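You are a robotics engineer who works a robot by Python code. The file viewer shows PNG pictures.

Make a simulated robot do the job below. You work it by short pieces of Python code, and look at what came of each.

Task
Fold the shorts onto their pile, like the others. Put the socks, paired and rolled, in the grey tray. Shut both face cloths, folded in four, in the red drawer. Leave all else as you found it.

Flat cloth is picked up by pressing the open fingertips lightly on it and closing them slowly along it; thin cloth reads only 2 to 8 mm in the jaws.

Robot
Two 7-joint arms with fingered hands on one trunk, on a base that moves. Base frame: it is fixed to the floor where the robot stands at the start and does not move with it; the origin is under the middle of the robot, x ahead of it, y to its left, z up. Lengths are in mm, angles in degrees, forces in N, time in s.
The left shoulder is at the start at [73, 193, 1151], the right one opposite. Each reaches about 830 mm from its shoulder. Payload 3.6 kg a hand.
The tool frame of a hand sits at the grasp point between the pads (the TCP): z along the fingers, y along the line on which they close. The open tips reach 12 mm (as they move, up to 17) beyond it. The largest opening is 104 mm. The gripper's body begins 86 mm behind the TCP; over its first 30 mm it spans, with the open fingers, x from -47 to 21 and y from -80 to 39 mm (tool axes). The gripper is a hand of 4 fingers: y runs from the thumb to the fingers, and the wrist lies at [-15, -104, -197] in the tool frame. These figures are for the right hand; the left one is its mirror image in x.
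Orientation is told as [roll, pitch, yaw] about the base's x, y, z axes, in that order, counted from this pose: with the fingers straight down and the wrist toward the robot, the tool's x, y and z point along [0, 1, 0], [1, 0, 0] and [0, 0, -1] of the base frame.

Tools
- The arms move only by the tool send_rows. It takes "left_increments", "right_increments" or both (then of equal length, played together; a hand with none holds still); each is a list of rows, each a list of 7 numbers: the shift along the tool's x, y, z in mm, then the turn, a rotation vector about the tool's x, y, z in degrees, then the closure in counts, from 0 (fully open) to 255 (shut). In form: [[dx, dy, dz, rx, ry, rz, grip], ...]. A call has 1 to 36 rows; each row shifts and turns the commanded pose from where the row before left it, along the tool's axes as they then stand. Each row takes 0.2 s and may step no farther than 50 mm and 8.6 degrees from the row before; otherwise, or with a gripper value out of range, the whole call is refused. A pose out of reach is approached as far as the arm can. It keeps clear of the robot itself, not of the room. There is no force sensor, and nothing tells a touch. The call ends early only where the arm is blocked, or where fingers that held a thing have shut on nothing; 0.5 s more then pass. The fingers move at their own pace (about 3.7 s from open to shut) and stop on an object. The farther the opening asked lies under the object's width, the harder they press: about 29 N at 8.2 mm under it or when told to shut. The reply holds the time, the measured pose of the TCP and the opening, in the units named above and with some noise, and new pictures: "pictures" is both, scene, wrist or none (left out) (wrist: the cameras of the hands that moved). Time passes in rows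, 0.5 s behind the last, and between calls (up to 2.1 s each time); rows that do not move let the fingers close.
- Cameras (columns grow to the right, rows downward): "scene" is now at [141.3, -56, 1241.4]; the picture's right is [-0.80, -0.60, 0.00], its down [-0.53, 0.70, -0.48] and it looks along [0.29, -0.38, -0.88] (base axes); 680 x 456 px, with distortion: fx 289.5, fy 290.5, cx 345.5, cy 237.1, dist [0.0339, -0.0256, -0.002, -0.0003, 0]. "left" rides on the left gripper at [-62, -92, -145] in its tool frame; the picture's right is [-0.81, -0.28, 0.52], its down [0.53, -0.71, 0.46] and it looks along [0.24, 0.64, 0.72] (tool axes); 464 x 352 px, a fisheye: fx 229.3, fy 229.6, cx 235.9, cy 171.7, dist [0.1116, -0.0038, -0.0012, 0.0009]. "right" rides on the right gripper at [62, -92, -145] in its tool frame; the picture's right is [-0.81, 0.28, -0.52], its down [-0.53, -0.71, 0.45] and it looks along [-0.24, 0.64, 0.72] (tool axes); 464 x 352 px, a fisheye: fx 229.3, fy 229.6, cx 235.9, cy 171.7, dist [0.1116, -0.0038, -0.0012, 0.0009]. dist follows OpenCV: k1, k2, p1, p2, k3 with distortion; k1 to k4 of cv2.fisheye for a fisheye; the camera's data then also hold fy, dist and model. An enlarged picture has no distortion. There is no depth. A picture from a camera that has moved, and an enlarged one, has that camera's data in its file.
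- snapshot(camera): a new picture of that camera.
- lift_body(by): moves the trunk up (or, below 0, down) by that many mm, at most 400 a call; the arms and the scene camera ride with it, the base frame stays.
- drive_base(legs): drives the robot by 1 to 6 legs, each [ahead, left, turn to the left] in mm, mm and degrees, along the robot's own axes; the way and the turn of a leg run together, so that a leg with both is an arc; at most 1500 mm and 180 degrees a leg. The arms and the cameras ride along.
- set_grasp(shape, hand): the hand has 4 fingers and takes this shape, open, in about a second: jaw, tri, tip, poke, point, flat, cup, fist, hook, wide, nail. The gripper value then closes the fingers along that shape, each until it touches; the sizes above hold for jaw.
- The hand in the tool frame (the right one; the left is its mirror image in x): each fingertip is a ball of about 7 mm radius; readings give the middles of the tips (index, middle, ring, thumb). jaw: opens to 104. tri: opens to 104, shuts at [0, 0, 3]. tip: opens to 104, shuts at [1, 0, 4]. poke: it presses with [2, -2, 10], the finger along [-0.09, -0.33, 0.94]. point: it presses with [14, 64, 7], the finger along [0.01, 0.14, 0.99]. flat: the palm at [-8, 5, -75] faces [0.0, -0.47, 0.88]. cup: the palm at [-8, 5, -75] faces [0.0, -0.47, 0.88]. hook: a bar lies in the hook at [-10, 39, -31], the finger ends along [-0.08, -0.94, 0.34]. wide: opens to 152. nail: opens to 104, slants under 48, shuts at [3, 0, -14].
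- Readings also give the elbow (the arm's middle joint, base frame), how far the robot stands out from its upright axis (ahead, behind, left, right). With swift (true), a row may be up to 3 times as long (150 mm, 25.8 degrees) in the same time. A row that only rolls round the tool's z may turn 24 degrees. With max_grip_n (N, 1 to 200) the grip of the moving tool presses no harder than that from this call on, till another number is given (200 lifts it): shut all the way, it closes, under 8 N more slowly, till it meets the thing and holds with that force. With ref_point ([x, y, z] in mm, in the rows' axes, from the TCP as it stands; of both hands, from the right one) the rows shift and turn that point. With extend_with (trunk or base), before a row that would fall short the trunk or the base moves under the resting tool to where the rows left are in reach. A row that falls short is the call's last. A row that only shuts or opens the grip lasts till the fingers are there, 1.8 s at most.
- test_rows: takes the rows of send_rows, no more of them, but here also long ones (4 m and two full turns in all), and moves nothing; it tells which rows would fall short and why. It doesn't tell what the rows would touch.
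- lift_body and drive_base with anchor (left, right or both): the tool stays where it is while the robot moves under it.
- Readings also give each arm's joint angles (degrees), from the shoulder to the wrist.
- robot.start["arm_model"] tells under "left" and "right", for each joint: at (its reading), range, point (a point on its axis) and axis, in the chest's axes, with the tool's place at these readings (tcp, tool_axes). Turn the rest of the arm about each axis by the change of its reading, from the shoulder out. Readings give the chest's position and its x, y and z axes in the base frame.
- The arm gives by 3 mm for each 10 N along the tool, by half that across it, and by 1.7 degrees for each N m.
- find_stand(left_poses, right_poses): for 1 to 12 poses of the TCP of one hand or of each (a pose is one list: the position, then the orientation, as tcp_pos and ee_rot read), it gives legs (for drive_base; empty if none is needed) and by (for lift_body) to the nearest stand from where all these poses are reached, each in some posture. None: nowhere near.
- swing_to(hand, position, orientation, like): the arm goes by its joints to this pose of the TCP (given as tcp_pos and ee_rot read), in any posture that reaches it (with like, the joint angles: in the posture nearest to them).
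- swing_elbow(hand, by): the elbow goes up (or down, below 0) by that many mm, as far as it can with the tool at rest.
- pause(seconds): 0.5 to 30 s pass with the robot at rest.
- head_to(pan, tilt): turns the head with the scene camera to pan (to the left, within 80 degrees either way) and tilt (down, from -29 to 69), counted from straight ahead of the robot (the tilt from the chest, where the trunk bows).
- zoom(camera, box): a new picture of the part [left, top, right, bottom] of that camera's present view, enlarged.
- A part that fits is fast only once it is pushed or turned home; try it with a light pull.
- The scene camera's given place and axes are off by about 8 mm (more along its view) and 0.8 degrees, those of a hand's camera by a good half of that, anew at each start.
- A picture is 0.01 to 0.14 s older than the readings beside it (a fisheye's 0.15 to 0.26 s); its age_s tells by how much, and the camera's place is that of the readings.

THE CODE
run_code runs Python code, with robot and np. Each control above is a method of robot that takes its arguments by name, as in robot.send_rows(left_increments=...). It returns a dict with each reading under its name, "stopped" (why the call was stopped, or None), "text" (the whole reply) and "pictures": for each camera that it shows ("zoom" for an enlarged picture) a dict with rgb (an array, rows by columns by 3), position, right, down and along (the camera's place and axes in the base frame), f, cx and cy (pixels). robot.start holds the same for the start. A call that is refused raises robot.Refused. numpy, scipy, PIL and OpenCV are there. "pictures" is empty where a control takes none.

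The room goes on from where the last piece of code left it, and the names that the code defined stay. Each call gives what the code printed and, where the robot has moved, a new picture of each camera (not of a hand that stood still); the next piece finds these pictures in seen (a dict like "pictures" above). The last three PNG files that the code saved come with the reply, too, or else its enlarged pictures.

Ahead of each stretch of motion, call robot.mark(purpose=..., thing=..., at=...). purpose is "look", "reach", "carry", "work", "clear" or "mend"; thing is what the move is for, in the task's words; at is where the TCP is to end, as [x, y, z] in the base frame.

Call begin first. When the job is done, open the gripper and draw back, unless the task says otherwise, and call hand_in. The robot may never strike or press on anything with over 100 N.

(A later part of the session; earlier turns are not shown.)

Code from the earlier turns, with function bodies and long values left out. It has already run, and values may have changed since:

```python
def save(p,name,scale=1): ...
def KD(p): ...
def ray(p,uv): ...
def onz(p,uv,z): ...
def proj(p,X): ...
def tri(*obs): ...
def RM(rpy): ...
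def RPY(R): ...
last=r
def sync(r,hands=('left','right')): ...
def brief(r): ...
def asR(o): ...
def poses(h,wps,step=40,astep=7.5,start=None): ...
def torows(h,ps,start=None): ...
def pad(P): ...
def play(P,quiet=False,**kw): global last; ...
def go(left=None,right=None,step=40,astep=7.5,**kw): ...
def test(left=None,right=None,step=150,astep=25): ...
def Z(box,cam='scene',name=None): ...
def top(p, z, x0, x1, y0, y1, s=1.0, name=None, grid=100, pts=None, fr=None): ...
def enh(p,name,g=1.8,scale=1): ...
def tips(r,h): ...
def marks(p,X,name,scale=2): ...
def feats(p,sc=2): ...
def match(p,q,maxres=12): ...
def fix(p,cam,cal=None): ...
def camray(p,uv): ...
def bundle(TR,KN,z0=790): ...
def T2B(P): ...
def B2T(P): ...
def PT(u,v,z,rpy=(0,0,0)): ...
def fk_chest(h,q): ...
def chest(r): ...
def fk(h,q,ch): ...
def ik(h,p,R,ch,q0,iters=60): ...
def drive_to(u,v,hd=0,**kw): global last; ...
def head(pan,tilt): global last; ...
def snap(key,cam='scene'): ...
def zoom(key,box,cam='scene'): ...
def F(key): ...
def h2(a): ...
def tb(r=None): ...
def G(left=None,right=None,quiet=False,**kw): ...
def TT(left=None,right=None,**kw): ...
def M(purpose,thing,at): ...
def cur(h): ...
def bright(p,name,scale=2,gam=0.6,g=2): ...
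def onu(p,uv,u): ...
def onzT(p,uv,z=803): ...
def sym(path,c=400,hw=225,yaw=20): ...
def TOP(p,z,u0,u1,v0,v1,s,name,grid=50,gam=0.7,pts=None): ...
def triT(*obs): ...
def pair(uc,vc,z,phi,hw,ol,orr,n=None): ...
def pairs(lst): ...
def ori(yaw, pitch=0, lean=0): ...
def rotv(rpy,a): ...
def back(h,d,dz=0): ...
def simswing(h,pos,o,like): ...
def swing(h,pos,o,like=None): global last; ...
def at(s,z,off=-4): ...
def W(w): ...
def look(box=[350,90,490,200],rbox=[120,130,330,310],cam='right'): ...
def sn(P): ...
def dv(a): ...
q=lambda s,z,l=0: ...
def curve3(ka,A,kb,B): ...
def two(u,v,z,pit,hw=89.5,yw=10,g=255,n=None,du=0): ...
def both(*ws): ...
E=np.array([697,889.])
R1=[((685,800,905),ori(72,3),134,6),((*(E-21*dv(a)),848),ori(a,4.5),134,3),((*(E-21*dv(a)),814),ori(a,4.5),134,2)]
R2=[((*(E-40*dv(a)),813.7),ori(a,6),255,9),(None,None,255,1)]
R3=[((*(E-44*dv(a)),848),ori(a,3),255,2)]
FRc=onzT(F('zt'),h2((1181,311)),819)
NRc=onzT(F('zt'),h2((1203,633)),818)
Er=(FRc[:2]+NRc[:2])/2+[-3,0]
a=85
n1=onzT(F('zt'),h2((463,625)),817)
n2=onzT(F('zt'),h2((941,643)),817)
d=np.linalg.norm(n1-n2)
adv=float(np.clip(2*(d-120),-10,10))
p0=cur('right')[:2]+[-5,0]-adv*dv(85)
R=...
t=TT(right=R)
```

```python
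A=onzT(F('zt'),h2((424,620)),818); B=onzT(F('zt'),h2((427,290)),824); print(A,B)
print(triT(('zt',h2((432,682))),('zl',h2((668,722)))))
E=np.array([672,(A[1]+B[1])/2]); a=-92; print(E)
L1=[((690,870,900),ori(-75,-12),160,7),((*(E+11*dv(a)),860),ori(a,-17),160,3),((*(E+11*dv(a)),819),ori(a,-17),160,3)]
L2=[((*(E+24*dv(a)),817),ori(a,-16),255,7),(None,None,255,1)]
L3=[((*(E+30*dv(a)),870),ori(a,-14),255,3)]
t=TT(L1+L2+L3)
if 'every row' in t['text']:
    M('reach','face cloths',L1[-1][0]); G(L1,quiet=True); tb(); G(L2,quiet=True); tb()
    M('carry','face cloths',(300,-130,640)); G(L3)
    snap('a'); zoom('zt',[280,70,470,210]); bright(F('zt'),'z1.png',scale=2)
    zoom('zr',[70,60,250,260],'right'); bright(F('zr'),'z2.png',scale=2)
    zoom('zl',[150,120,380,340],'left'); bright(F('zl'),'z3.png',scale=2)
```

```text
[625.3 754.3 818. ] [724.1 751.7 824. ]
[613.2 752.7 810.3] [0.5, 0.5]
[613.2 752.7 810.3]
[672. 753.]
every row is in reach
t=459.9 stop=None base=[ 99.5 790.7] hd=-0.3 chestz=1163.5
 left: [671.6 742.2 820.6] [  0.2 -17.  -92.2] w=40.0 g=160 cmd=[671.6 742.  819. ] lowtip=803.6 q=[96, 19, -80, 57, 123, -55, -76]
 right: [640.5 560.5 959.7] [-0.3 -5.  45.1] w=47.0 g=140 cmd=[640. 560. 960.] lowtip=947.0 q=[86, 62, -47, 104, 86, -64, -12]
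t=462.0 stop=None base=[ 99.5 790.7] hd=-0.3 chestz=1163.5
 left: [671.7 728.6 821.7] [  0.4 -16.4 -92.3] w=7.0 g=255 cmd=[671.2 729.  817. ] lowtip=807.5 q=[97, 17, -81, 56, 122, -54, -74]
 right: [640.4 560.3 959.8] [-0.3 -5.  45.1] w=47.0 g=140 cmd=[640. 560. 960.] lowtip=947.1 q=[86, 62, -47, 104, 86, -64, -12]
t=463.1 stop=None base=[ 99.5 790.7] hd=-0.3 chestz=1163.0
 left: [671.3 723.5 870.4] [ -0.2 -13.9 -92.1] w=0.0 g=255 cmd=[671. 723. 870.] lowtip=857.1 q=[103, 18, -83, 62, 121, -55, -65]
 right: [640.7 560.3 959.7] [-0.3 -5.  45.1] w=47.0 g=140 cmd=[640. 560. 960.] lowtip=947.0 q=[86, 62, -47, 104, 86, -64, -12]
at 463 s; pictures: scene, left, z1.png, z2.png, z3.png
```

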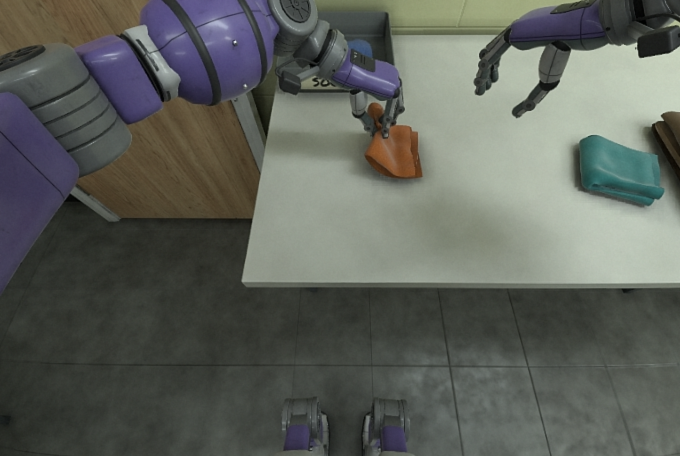

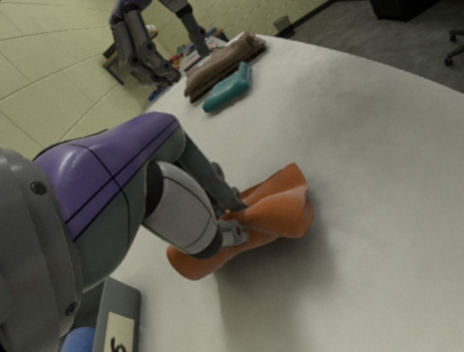

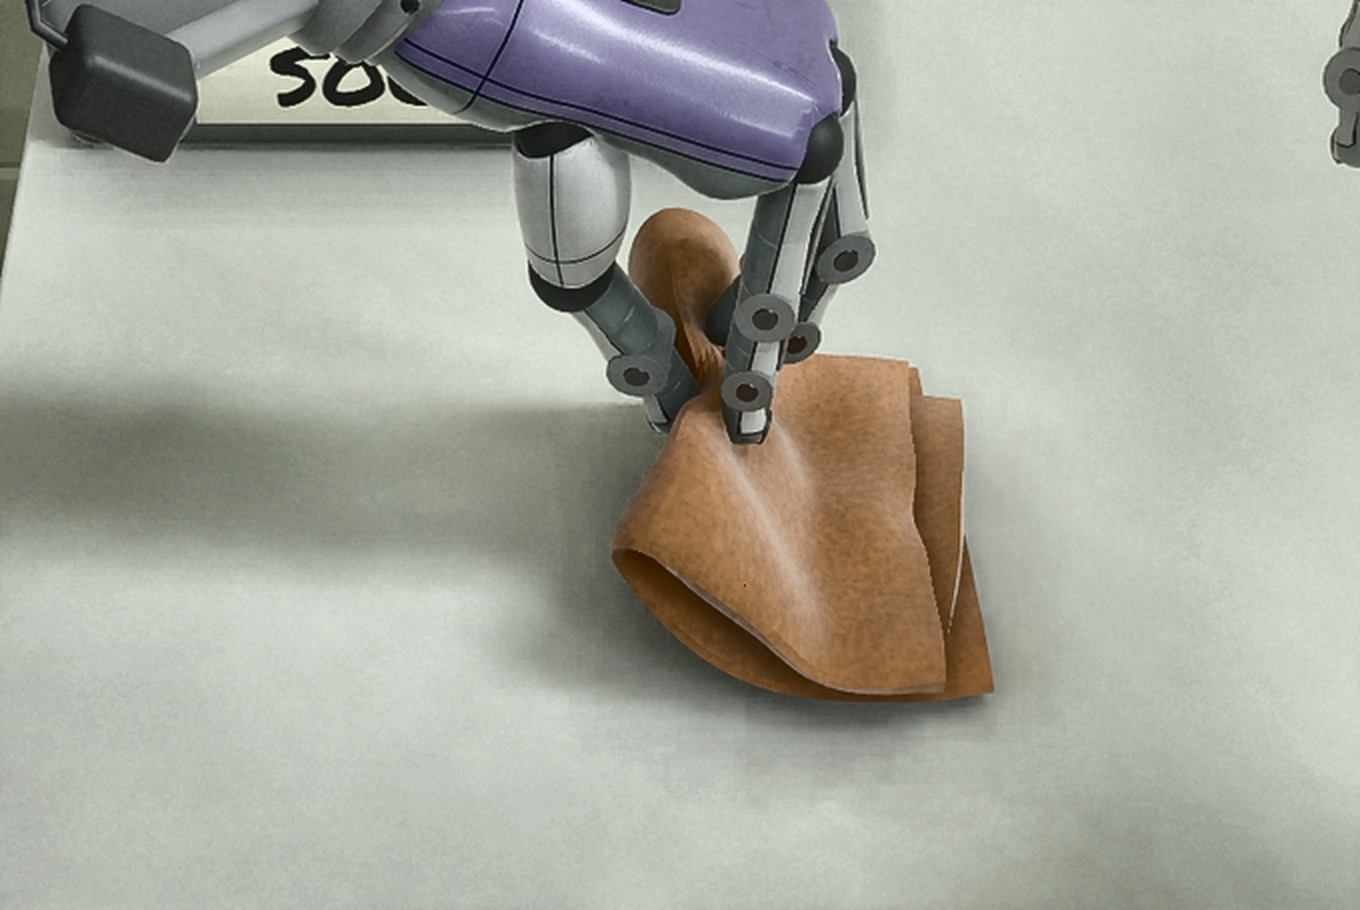

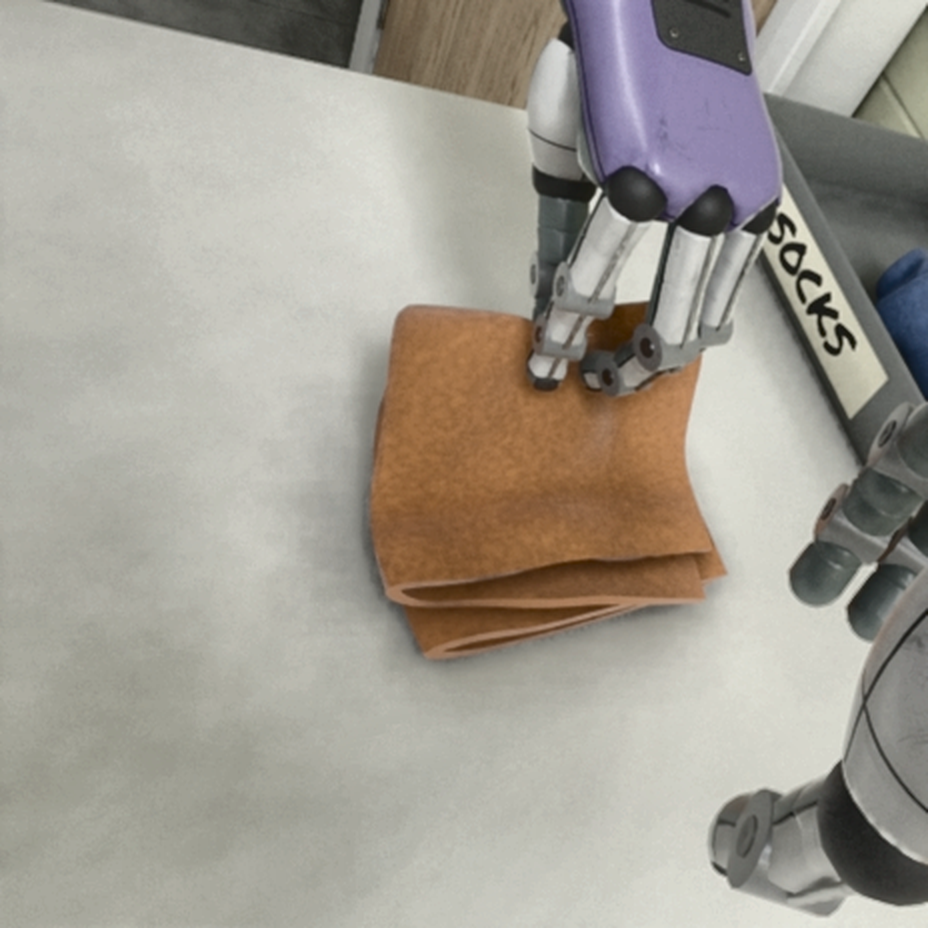

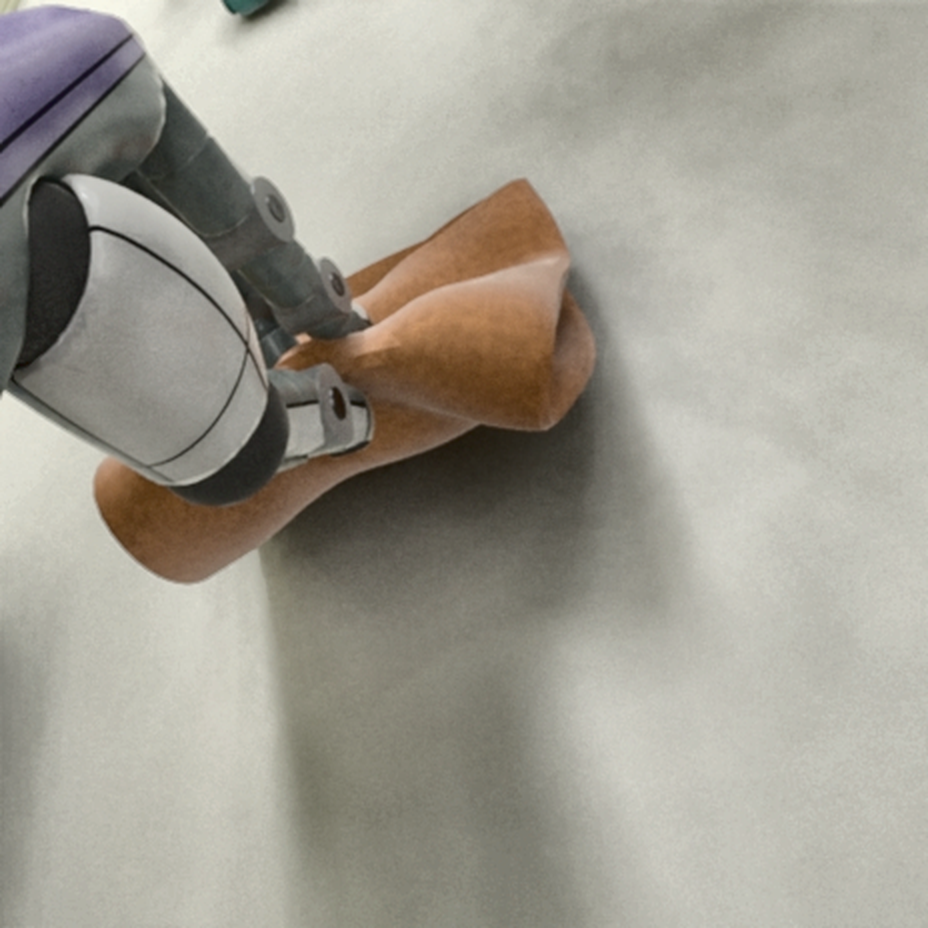

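```python
L=[((668,715,930),ori(-90,-12),255,3),((600,800,1020),ori(-70,-14),255,5)]
t=TT(L)
if 'every row' in t['text']:
    G(L)
    snap('a'); zoom('zt',[200,0,460,200]); bright(F('zt'),'z1.png',scale=2)
    snap('r','right'); bright(F('r'),'z2.png',scale=2)
    zoom('zl',[150,120,380,340],'left'); bright(F('zl'),'z3.png',scale=2)
```

```text
every row is in reach
t=465.3 stop=None base=[ 99.4 790.7] hd=-0.3 chestz=1162.7
 left: [ 599.3  800.1 1020.5] [ -0.2 -14.2 -69.9] w=0.0 g=255 cmd=[ 600.  800. 1020.] lowtip=1006.8 q=[126, 47, -92, 110, 104, -40, -11]
 right: [640.7 560.3 959.8] [-0.3 -5.  45.1] w=47.0 g=140 cmd=[640. 560. 960.] lowtip=947.1 q=[86, 62, -47, 104, 86, -64, -12]
at 466 s; pictures: scene, left, z1.png, z2.png, z3.png
```

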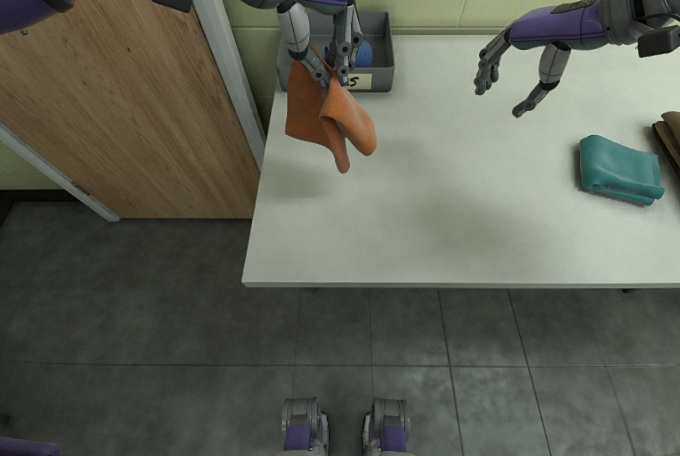

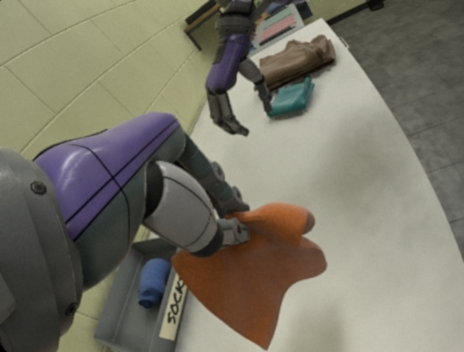

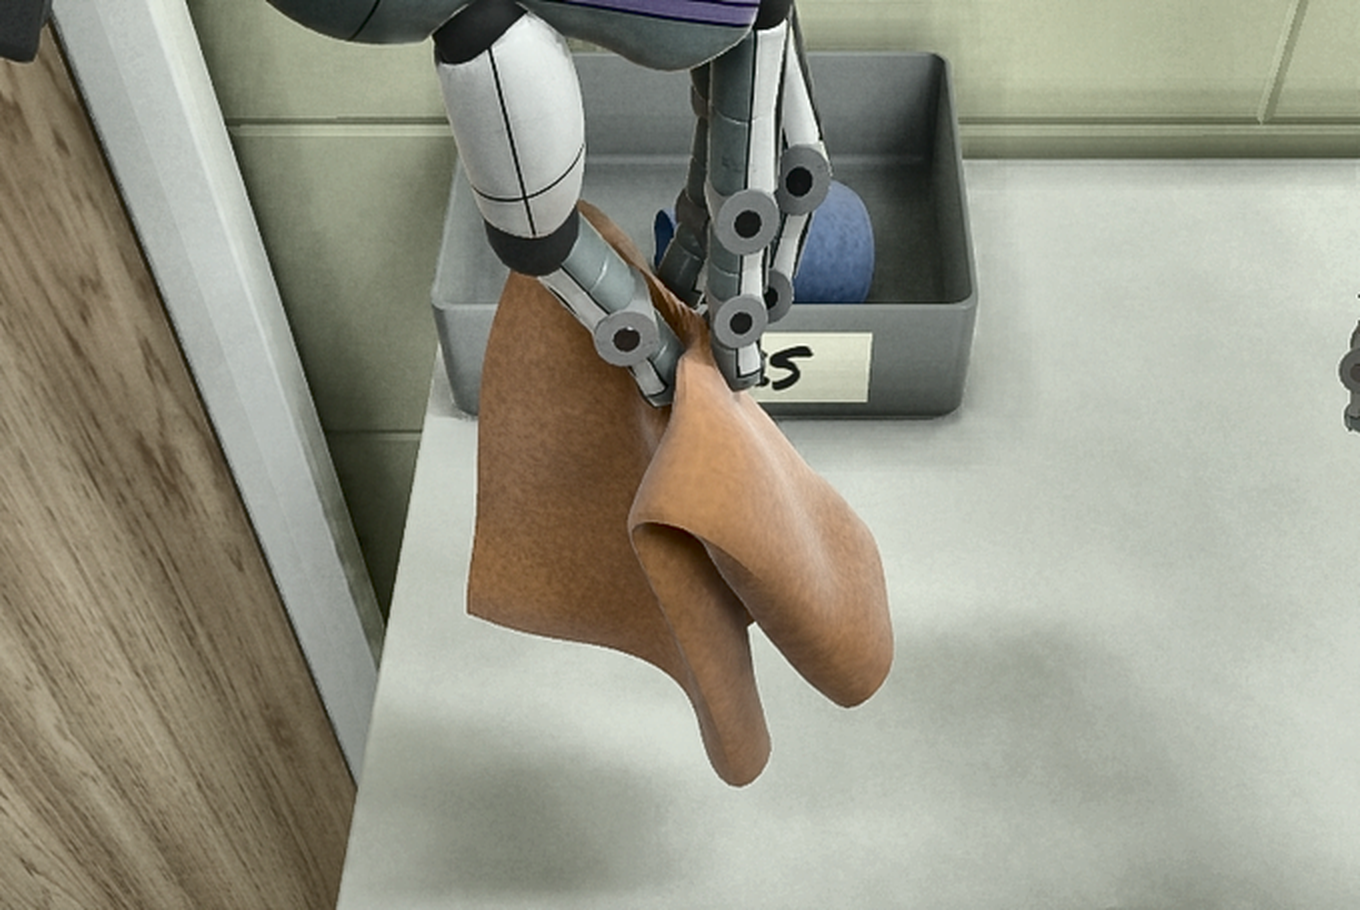

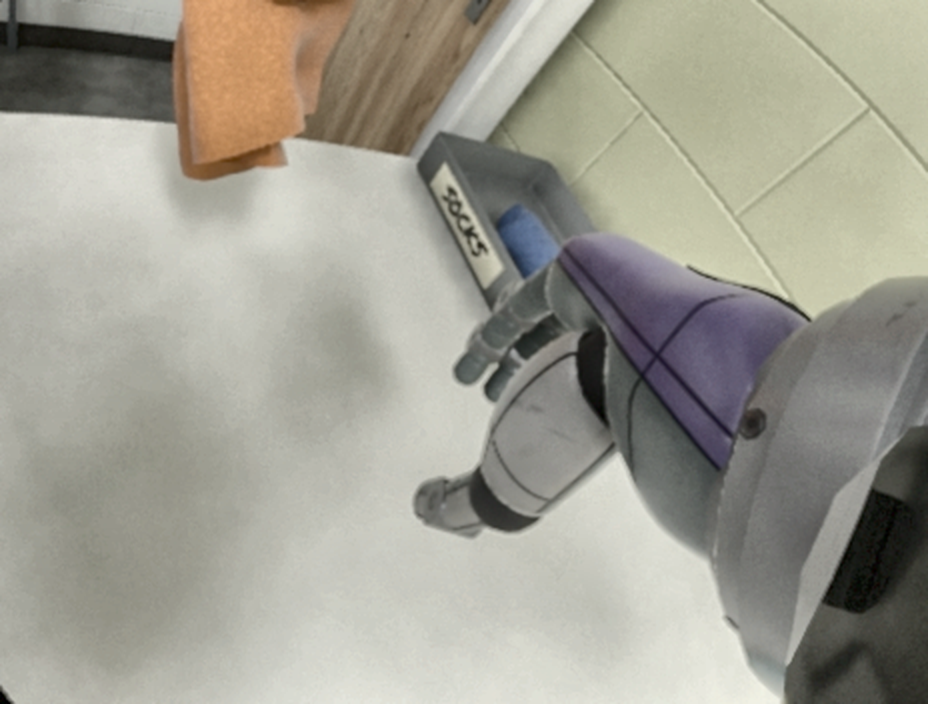

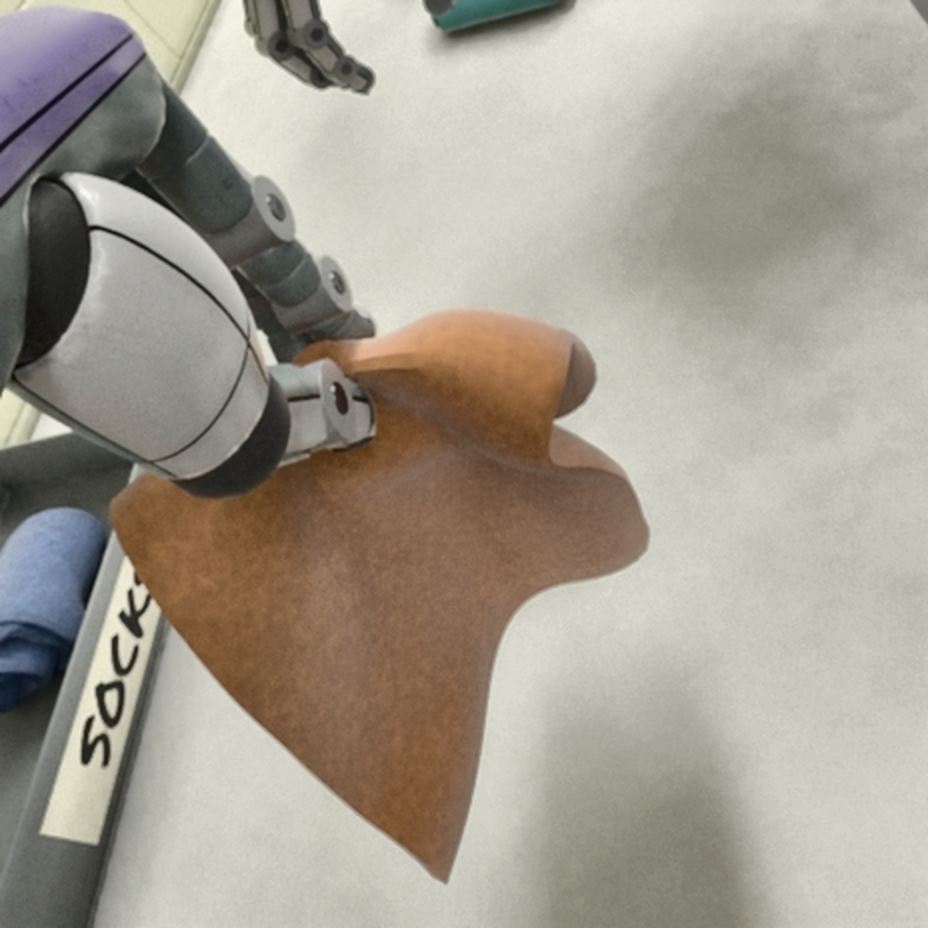

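```python
drive_to(-100,50); tb(); print(last['stands out'])
snap('a'); bright(F('a'),'z1.png',scale=2)
zoom('zt',[360,150,580,290]); bright(F('zt'),'z2.png',scale=2)
snap('r','right'); bright(F('r'),'z3.png',scale=2)
```

```text
t=474.4 stopped=None base=[-91.6, 55.0, -9.9] chest=[-34.0, 48.0, 1162.7] trunk=[-386.0, 150.0]
 left: [407.3, -15.5, 1020.5] [-0.2, -14.1, -79.7] w=0.0 q=[125.8, 46.8, -92.0, 109.4, 104.1, -40.6, -11.4] elb=[281.0, 400.0, 1178.0] | cmd [ 407.3  -15.5 1020.5]
 right: [407.3, -258.5, 959.5] [-0.3, -5.0, 35.5] w=47.0 q=[85.6, 62.2, -47.3, 104.2, 85.6, -63.8, -11.5] elb=[51.0, -432.0, 1078.0] | cmd [ 407.3 -258.5  959.5]
base in T [-99.8  38.1] 0.1999999999999993
t=474.4 stop=None base=[-99.8  38.1] hd=0.2 chestz=1162.7
 left: [ 403.7   56.2 1020.5] [ -0.2 -14.1 -69.6] w=0.0 g=255 cmd=[ 403.7   56.2 1020.5] lowtip=1006.8 q=[126, 47, -92, 109, 104, -41, -11]
 right: [ 446.3 -183.1  959.5] [-0.3 -5.  45.6] w=47.0 g=140 cmd=[ 446.3 -183.1  959.5] lowtip=946.8 q=[86, 62, -47, 104, 86, -64, -12]
[610.0, 260.0, 460.0, 540.0]
at 476 s; pictures: scene, right, left, z1.png, z2.png, z3.png
```

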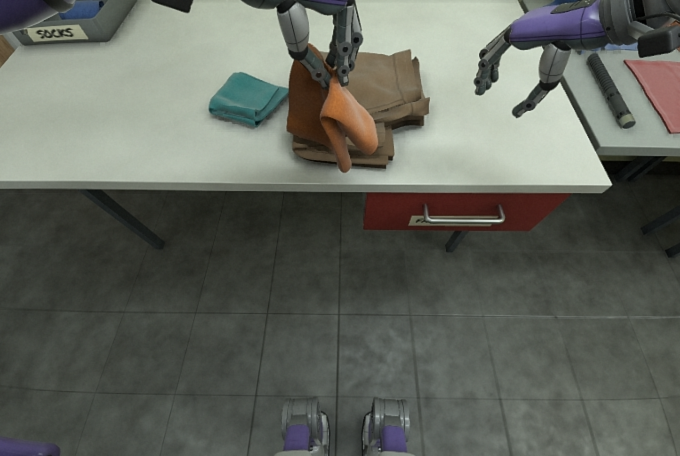

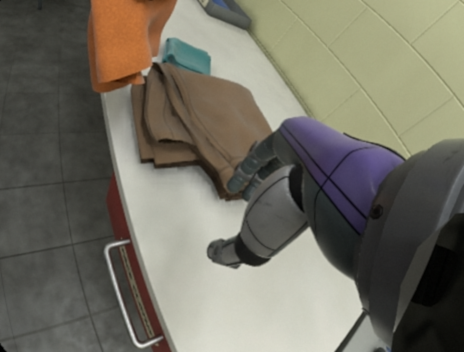

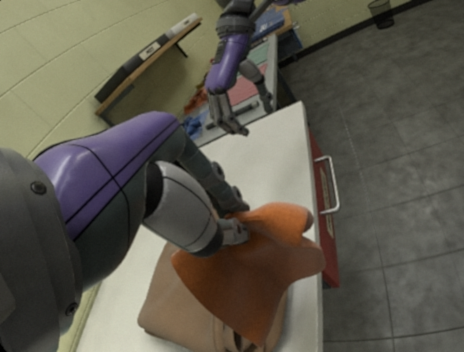

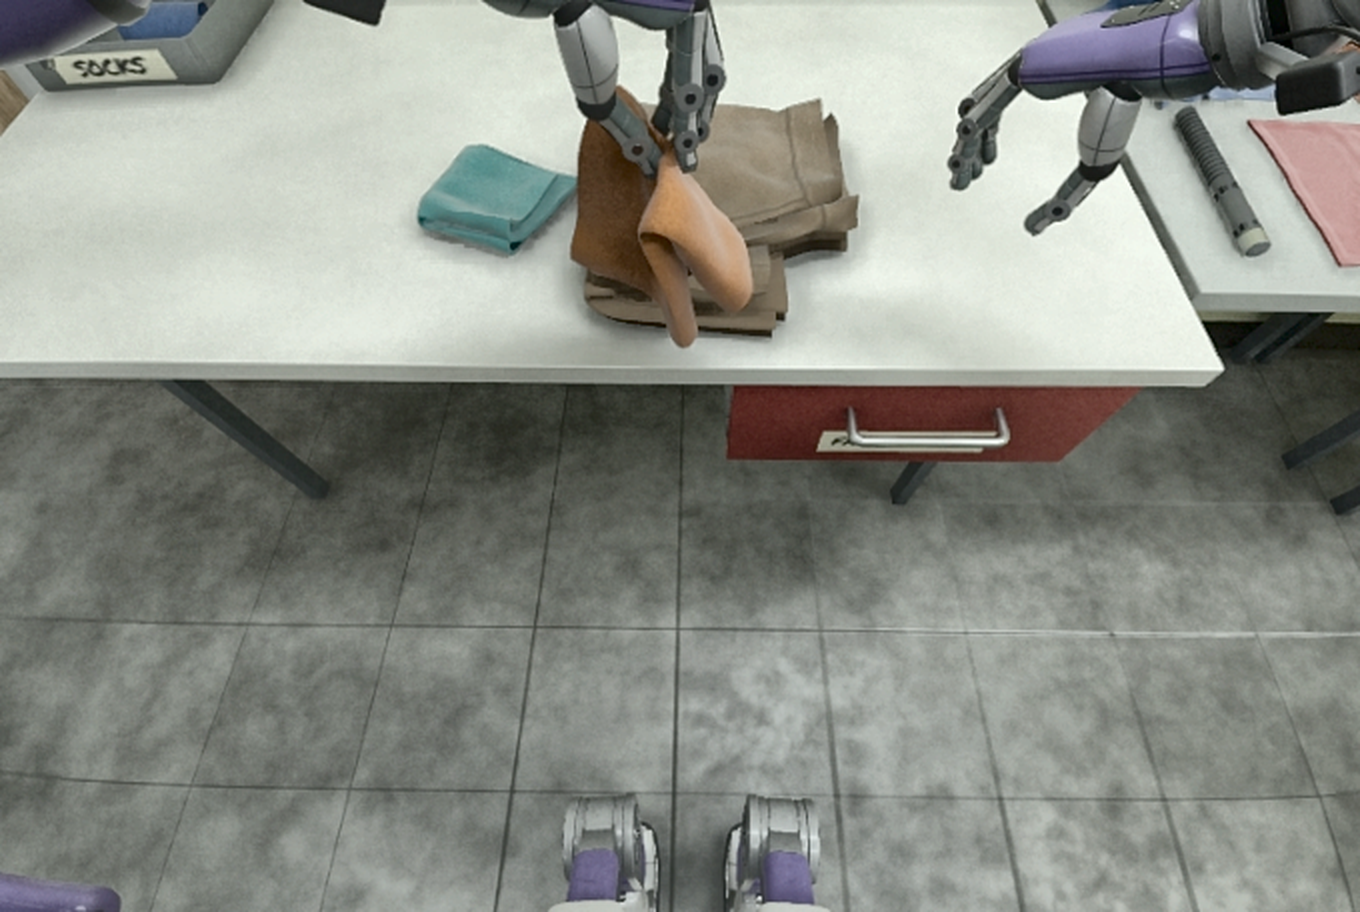

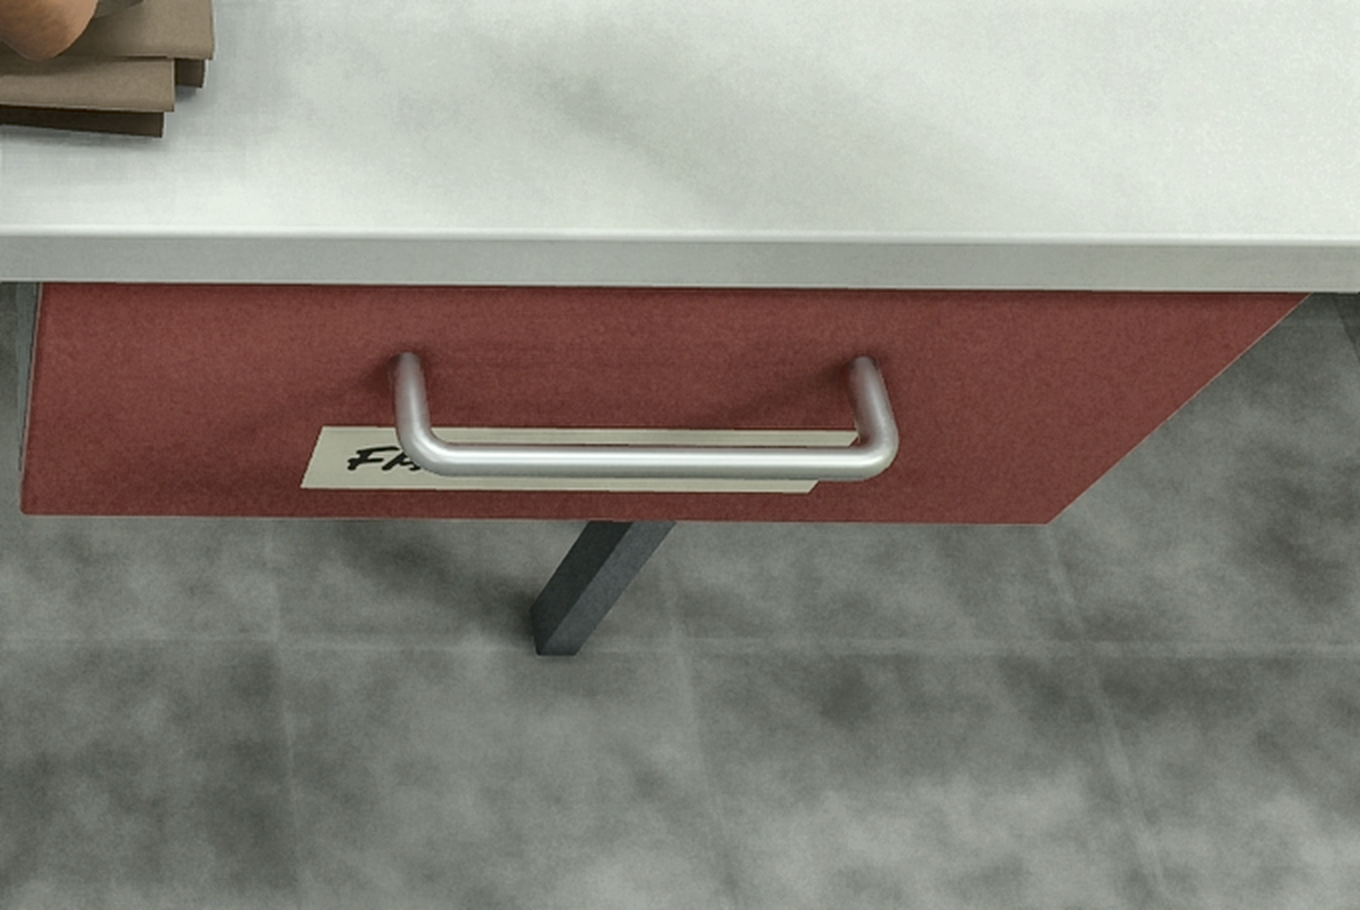

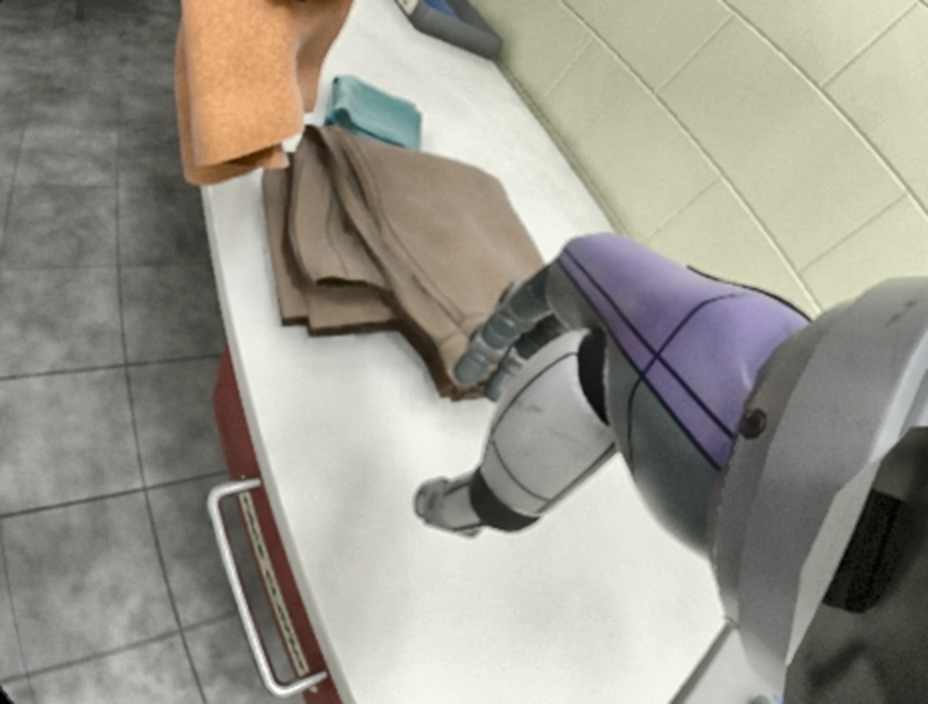

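```python
zoom('zr',[85,185,195,352],'right'); bright(F('zr'),'z1.png',scale=2)
for n,obs in dict(rootL=[('zt',(408,357)),('r',(258,484))],rootR=[('zt',(863,361)),('r',(324,676))],bendL=[('zt',(422,448)),('r',(213,497))],bendR=[('zt',(880,455)),('r',(279,690))],botL=[('zt',(22,513)),('r',(213,397))]).items():
    print(n,end=' '); triT(*[(k,h2(uv)) for k,uv in obs])
curve3('r',[(222,535),(243,595),(264,655)],'zt',[(440,459),(860,465)])
print(onu(F('zt'),h2((1048,522)),421),onu(F('zt'),h2((700,240)),410),onu(F('zt'),h2((700,289)),410))
```

```text
rootL [ 418.8 -126.6  723.2] [1.0, 1.0]
rootR [ 417.5 -282.   726.4] [1.9, 1.9]
bendL [ 382.5 -127.8  721.3] [0.6, 0.6]
bendR [ 382.8 -279.8  722.8] [3.7, 3.7]
botL [420.7   3.5 609.2] [3.2, 3.2]
(222, 535) [ 383.8 -155.8  709.5] 1.1
(243, 595) [ 386.6 -204.1  705.1] 0.8
(264, 655) [ 387.1 -251.9  703.7] 1.1
[ 421.  -415.1  605.4] [ 410.  -197.7  800.2] [ 410.  -207.3  775. ]
at 478 s; pictures: z1.png
```

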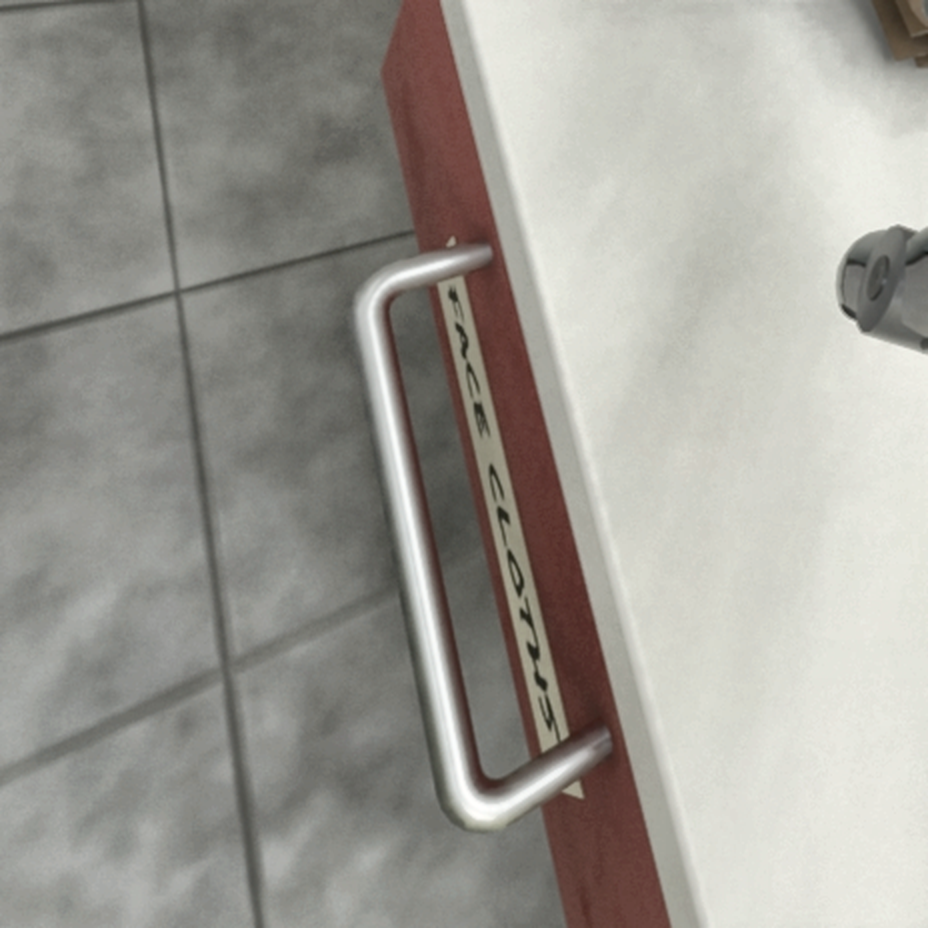

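```python
print(onzT(F('zt'),h2((650,462)),722), onzT(F('zr'),h2((410,520)),722), onzT(F('a'),h2((610,797)),100))
def barpose(u,pit,depth=8,v=-196,z=722):
    a=np.radians(-pit); return (u+depth*np.sin(a),v,z-depth*np.cos(a))
ub=377
Rr=[((340,-196,860),ori(15,-25),165,5),(barpose(ub,-40,-45),ori(0,-40),165,4),(barpose(ub,-40),ori(0,-40),165,3)]
for pe in (-40,-25,-10):
    t=TT(right=Rr+[(barpose(ub-230,pe),ori(0,pe),255,12)])
t=TT(left=[((300,-200,900),ori(-85,-20),255),((300,-280,745),ori(-88,-25),255),((300,-130,635),ori(-88,-20),255)])
```

```text
[ 376.9 -204.5  722. ] [ 382.2 -199.   722. ] [ 32.7 183.8 100. ]
every row is in reach
every row is in reach
every row is in reach
every row is in reach
at 478 s; pictures: scene
```

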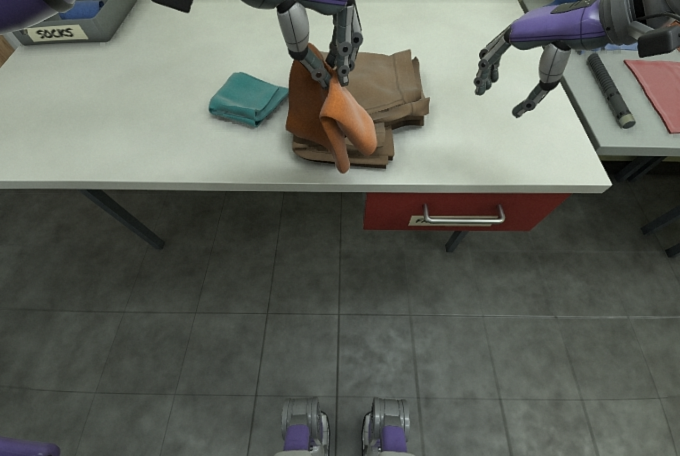

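```python
ub,zb=383,714
Rr=[((340,-196,860),ori(15,-25),160,5),(barpose(ub,-40,-40,z=zb),ori(0,-40),160,5)]
M('reach','red drawer',barpose(ub,-40,z=zb)); G(right=Rr)
snap('a'); zoom('zt',[400,150,560,270]); bright(F('zt'),'z1.png',scale=2)
snap('r','right'); bright(F('r'),'z2.png',scale=2)
zoom('zl',[280,100,400,240],'left'); bright(F('zl'),'z3.png',scale=2)
```

```text
t=480.1 stop=None base=[-99.8  38.1] hd=0.2 chestz=1162.9
 left: [ 403.8   56.8 1020.6] [ -0.2 -14.1 -69.6] w=0.0 g=255 cmd=[ 403.7   56.2 1020.5] lowtip=1006.9 q=[126, 47, -92, 109, 104, -41, -11]
 right: [ 357.1 -195.2  744.7] [ -0.1 -40.2   0. ] w=37.7 g=160 cmd=[ 357.3 -196.   744.6] lowtip=718.0 q=[17, 53, -38, 115, -61, -45, 106]
at 480 s; pictures: scene, right, z1.png, z2.png, z3.png
```

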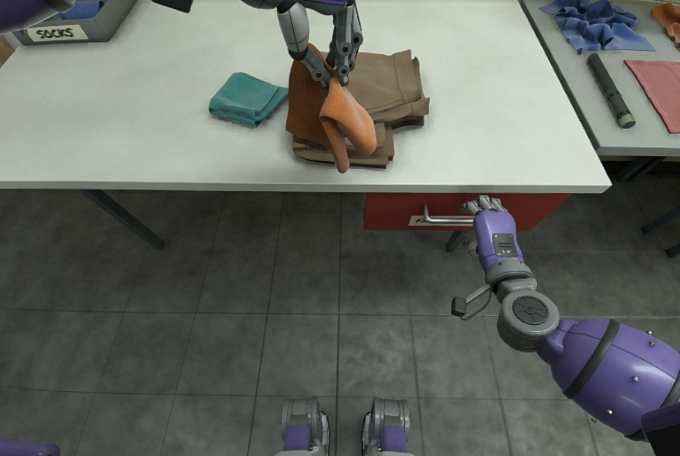

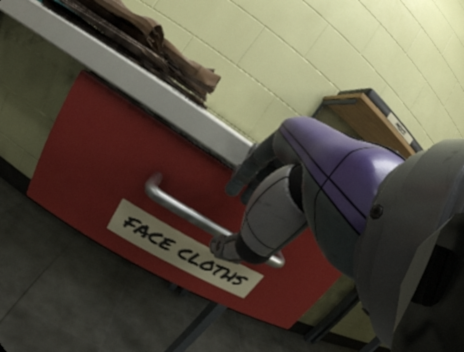

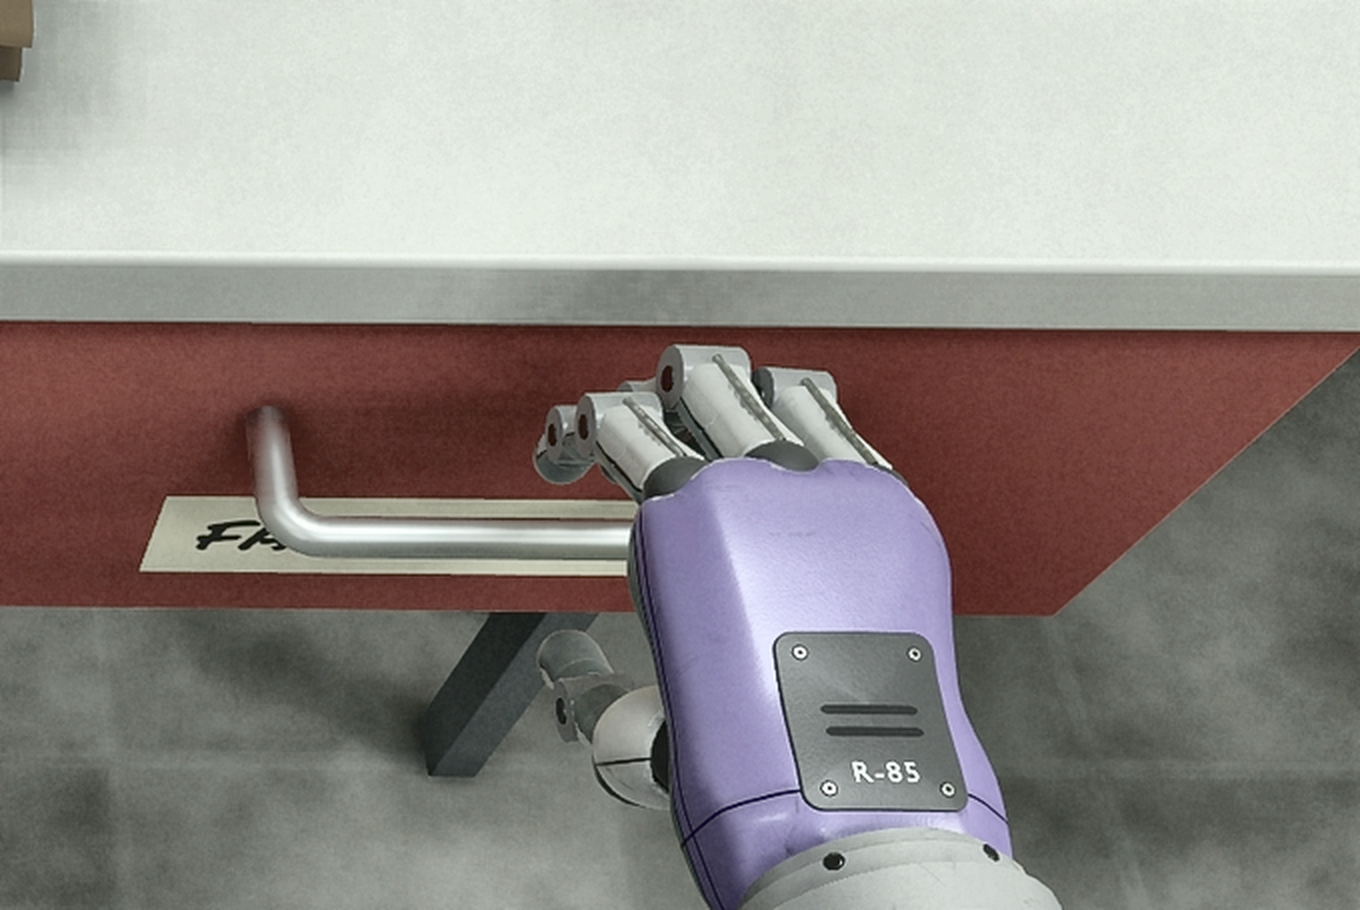

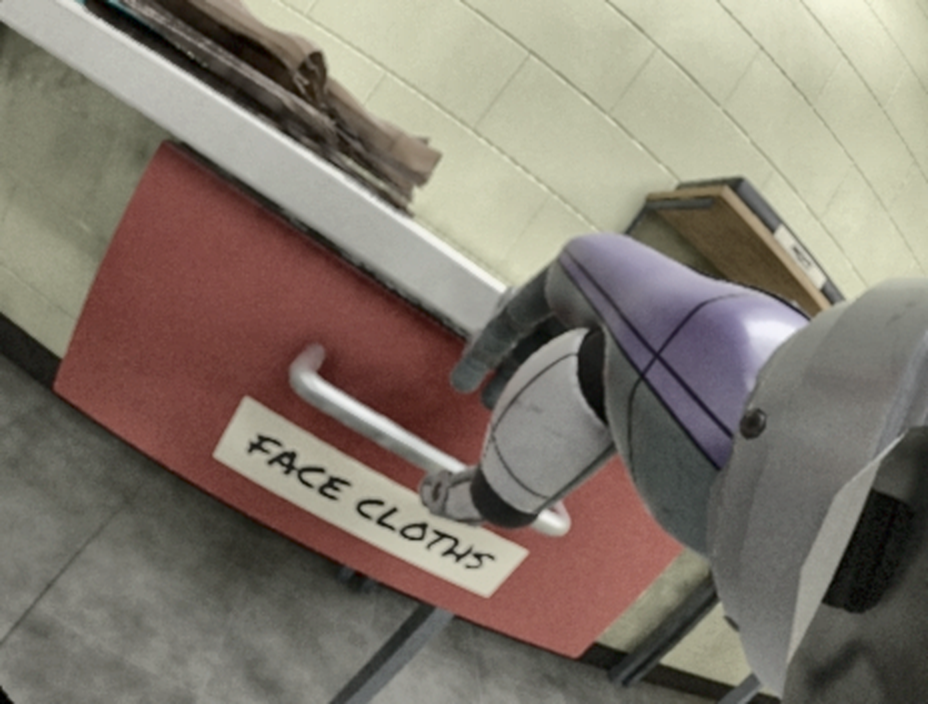

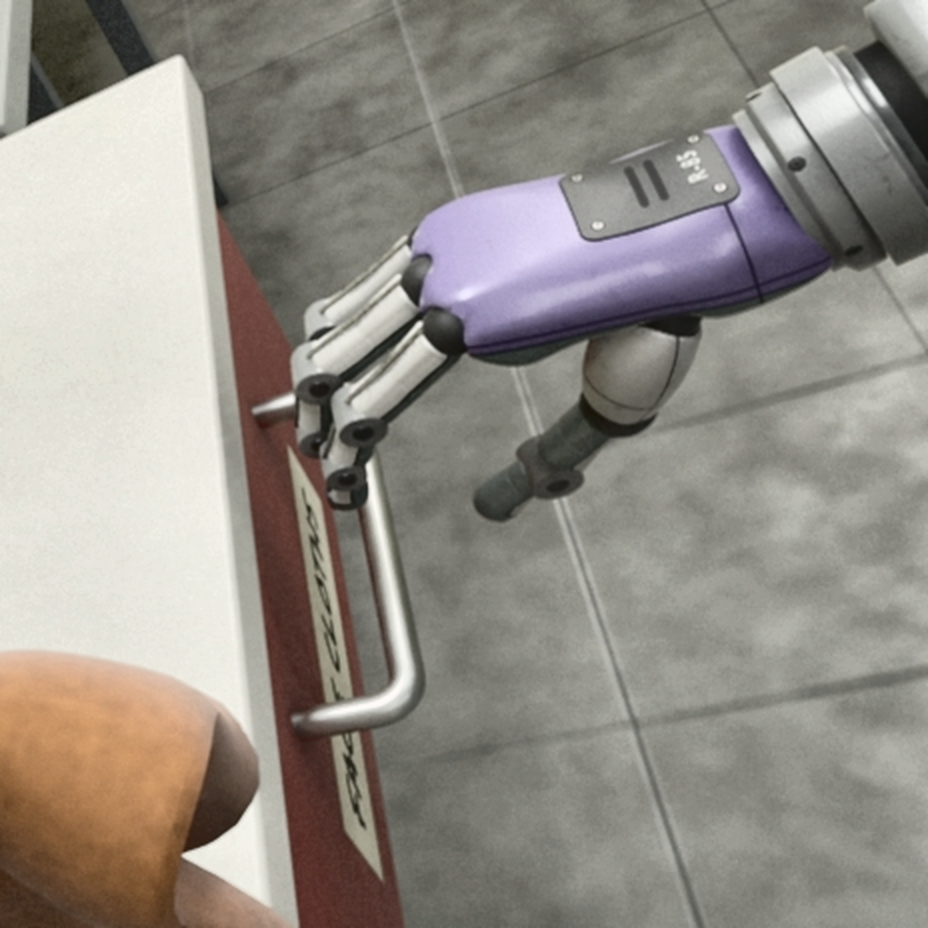

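```python
print(cur('right'),cur('left'))
```

```text
[ 357.3 -196.   744.6] [ 403.7   56.2 1020.5]
at 480 s; pictures: none, as the robot has not moved
```

```python
snap('a'); snap('r','right'); snap('l','left')
bright(F('a'),'z1.png',scale=2); bright(F('r'),'z2.png',scale=2); bright(F('l'),'z3.png',scale=2)
```

```text
at 480 s; pictures: z1.png, z2.png, z3.png
```

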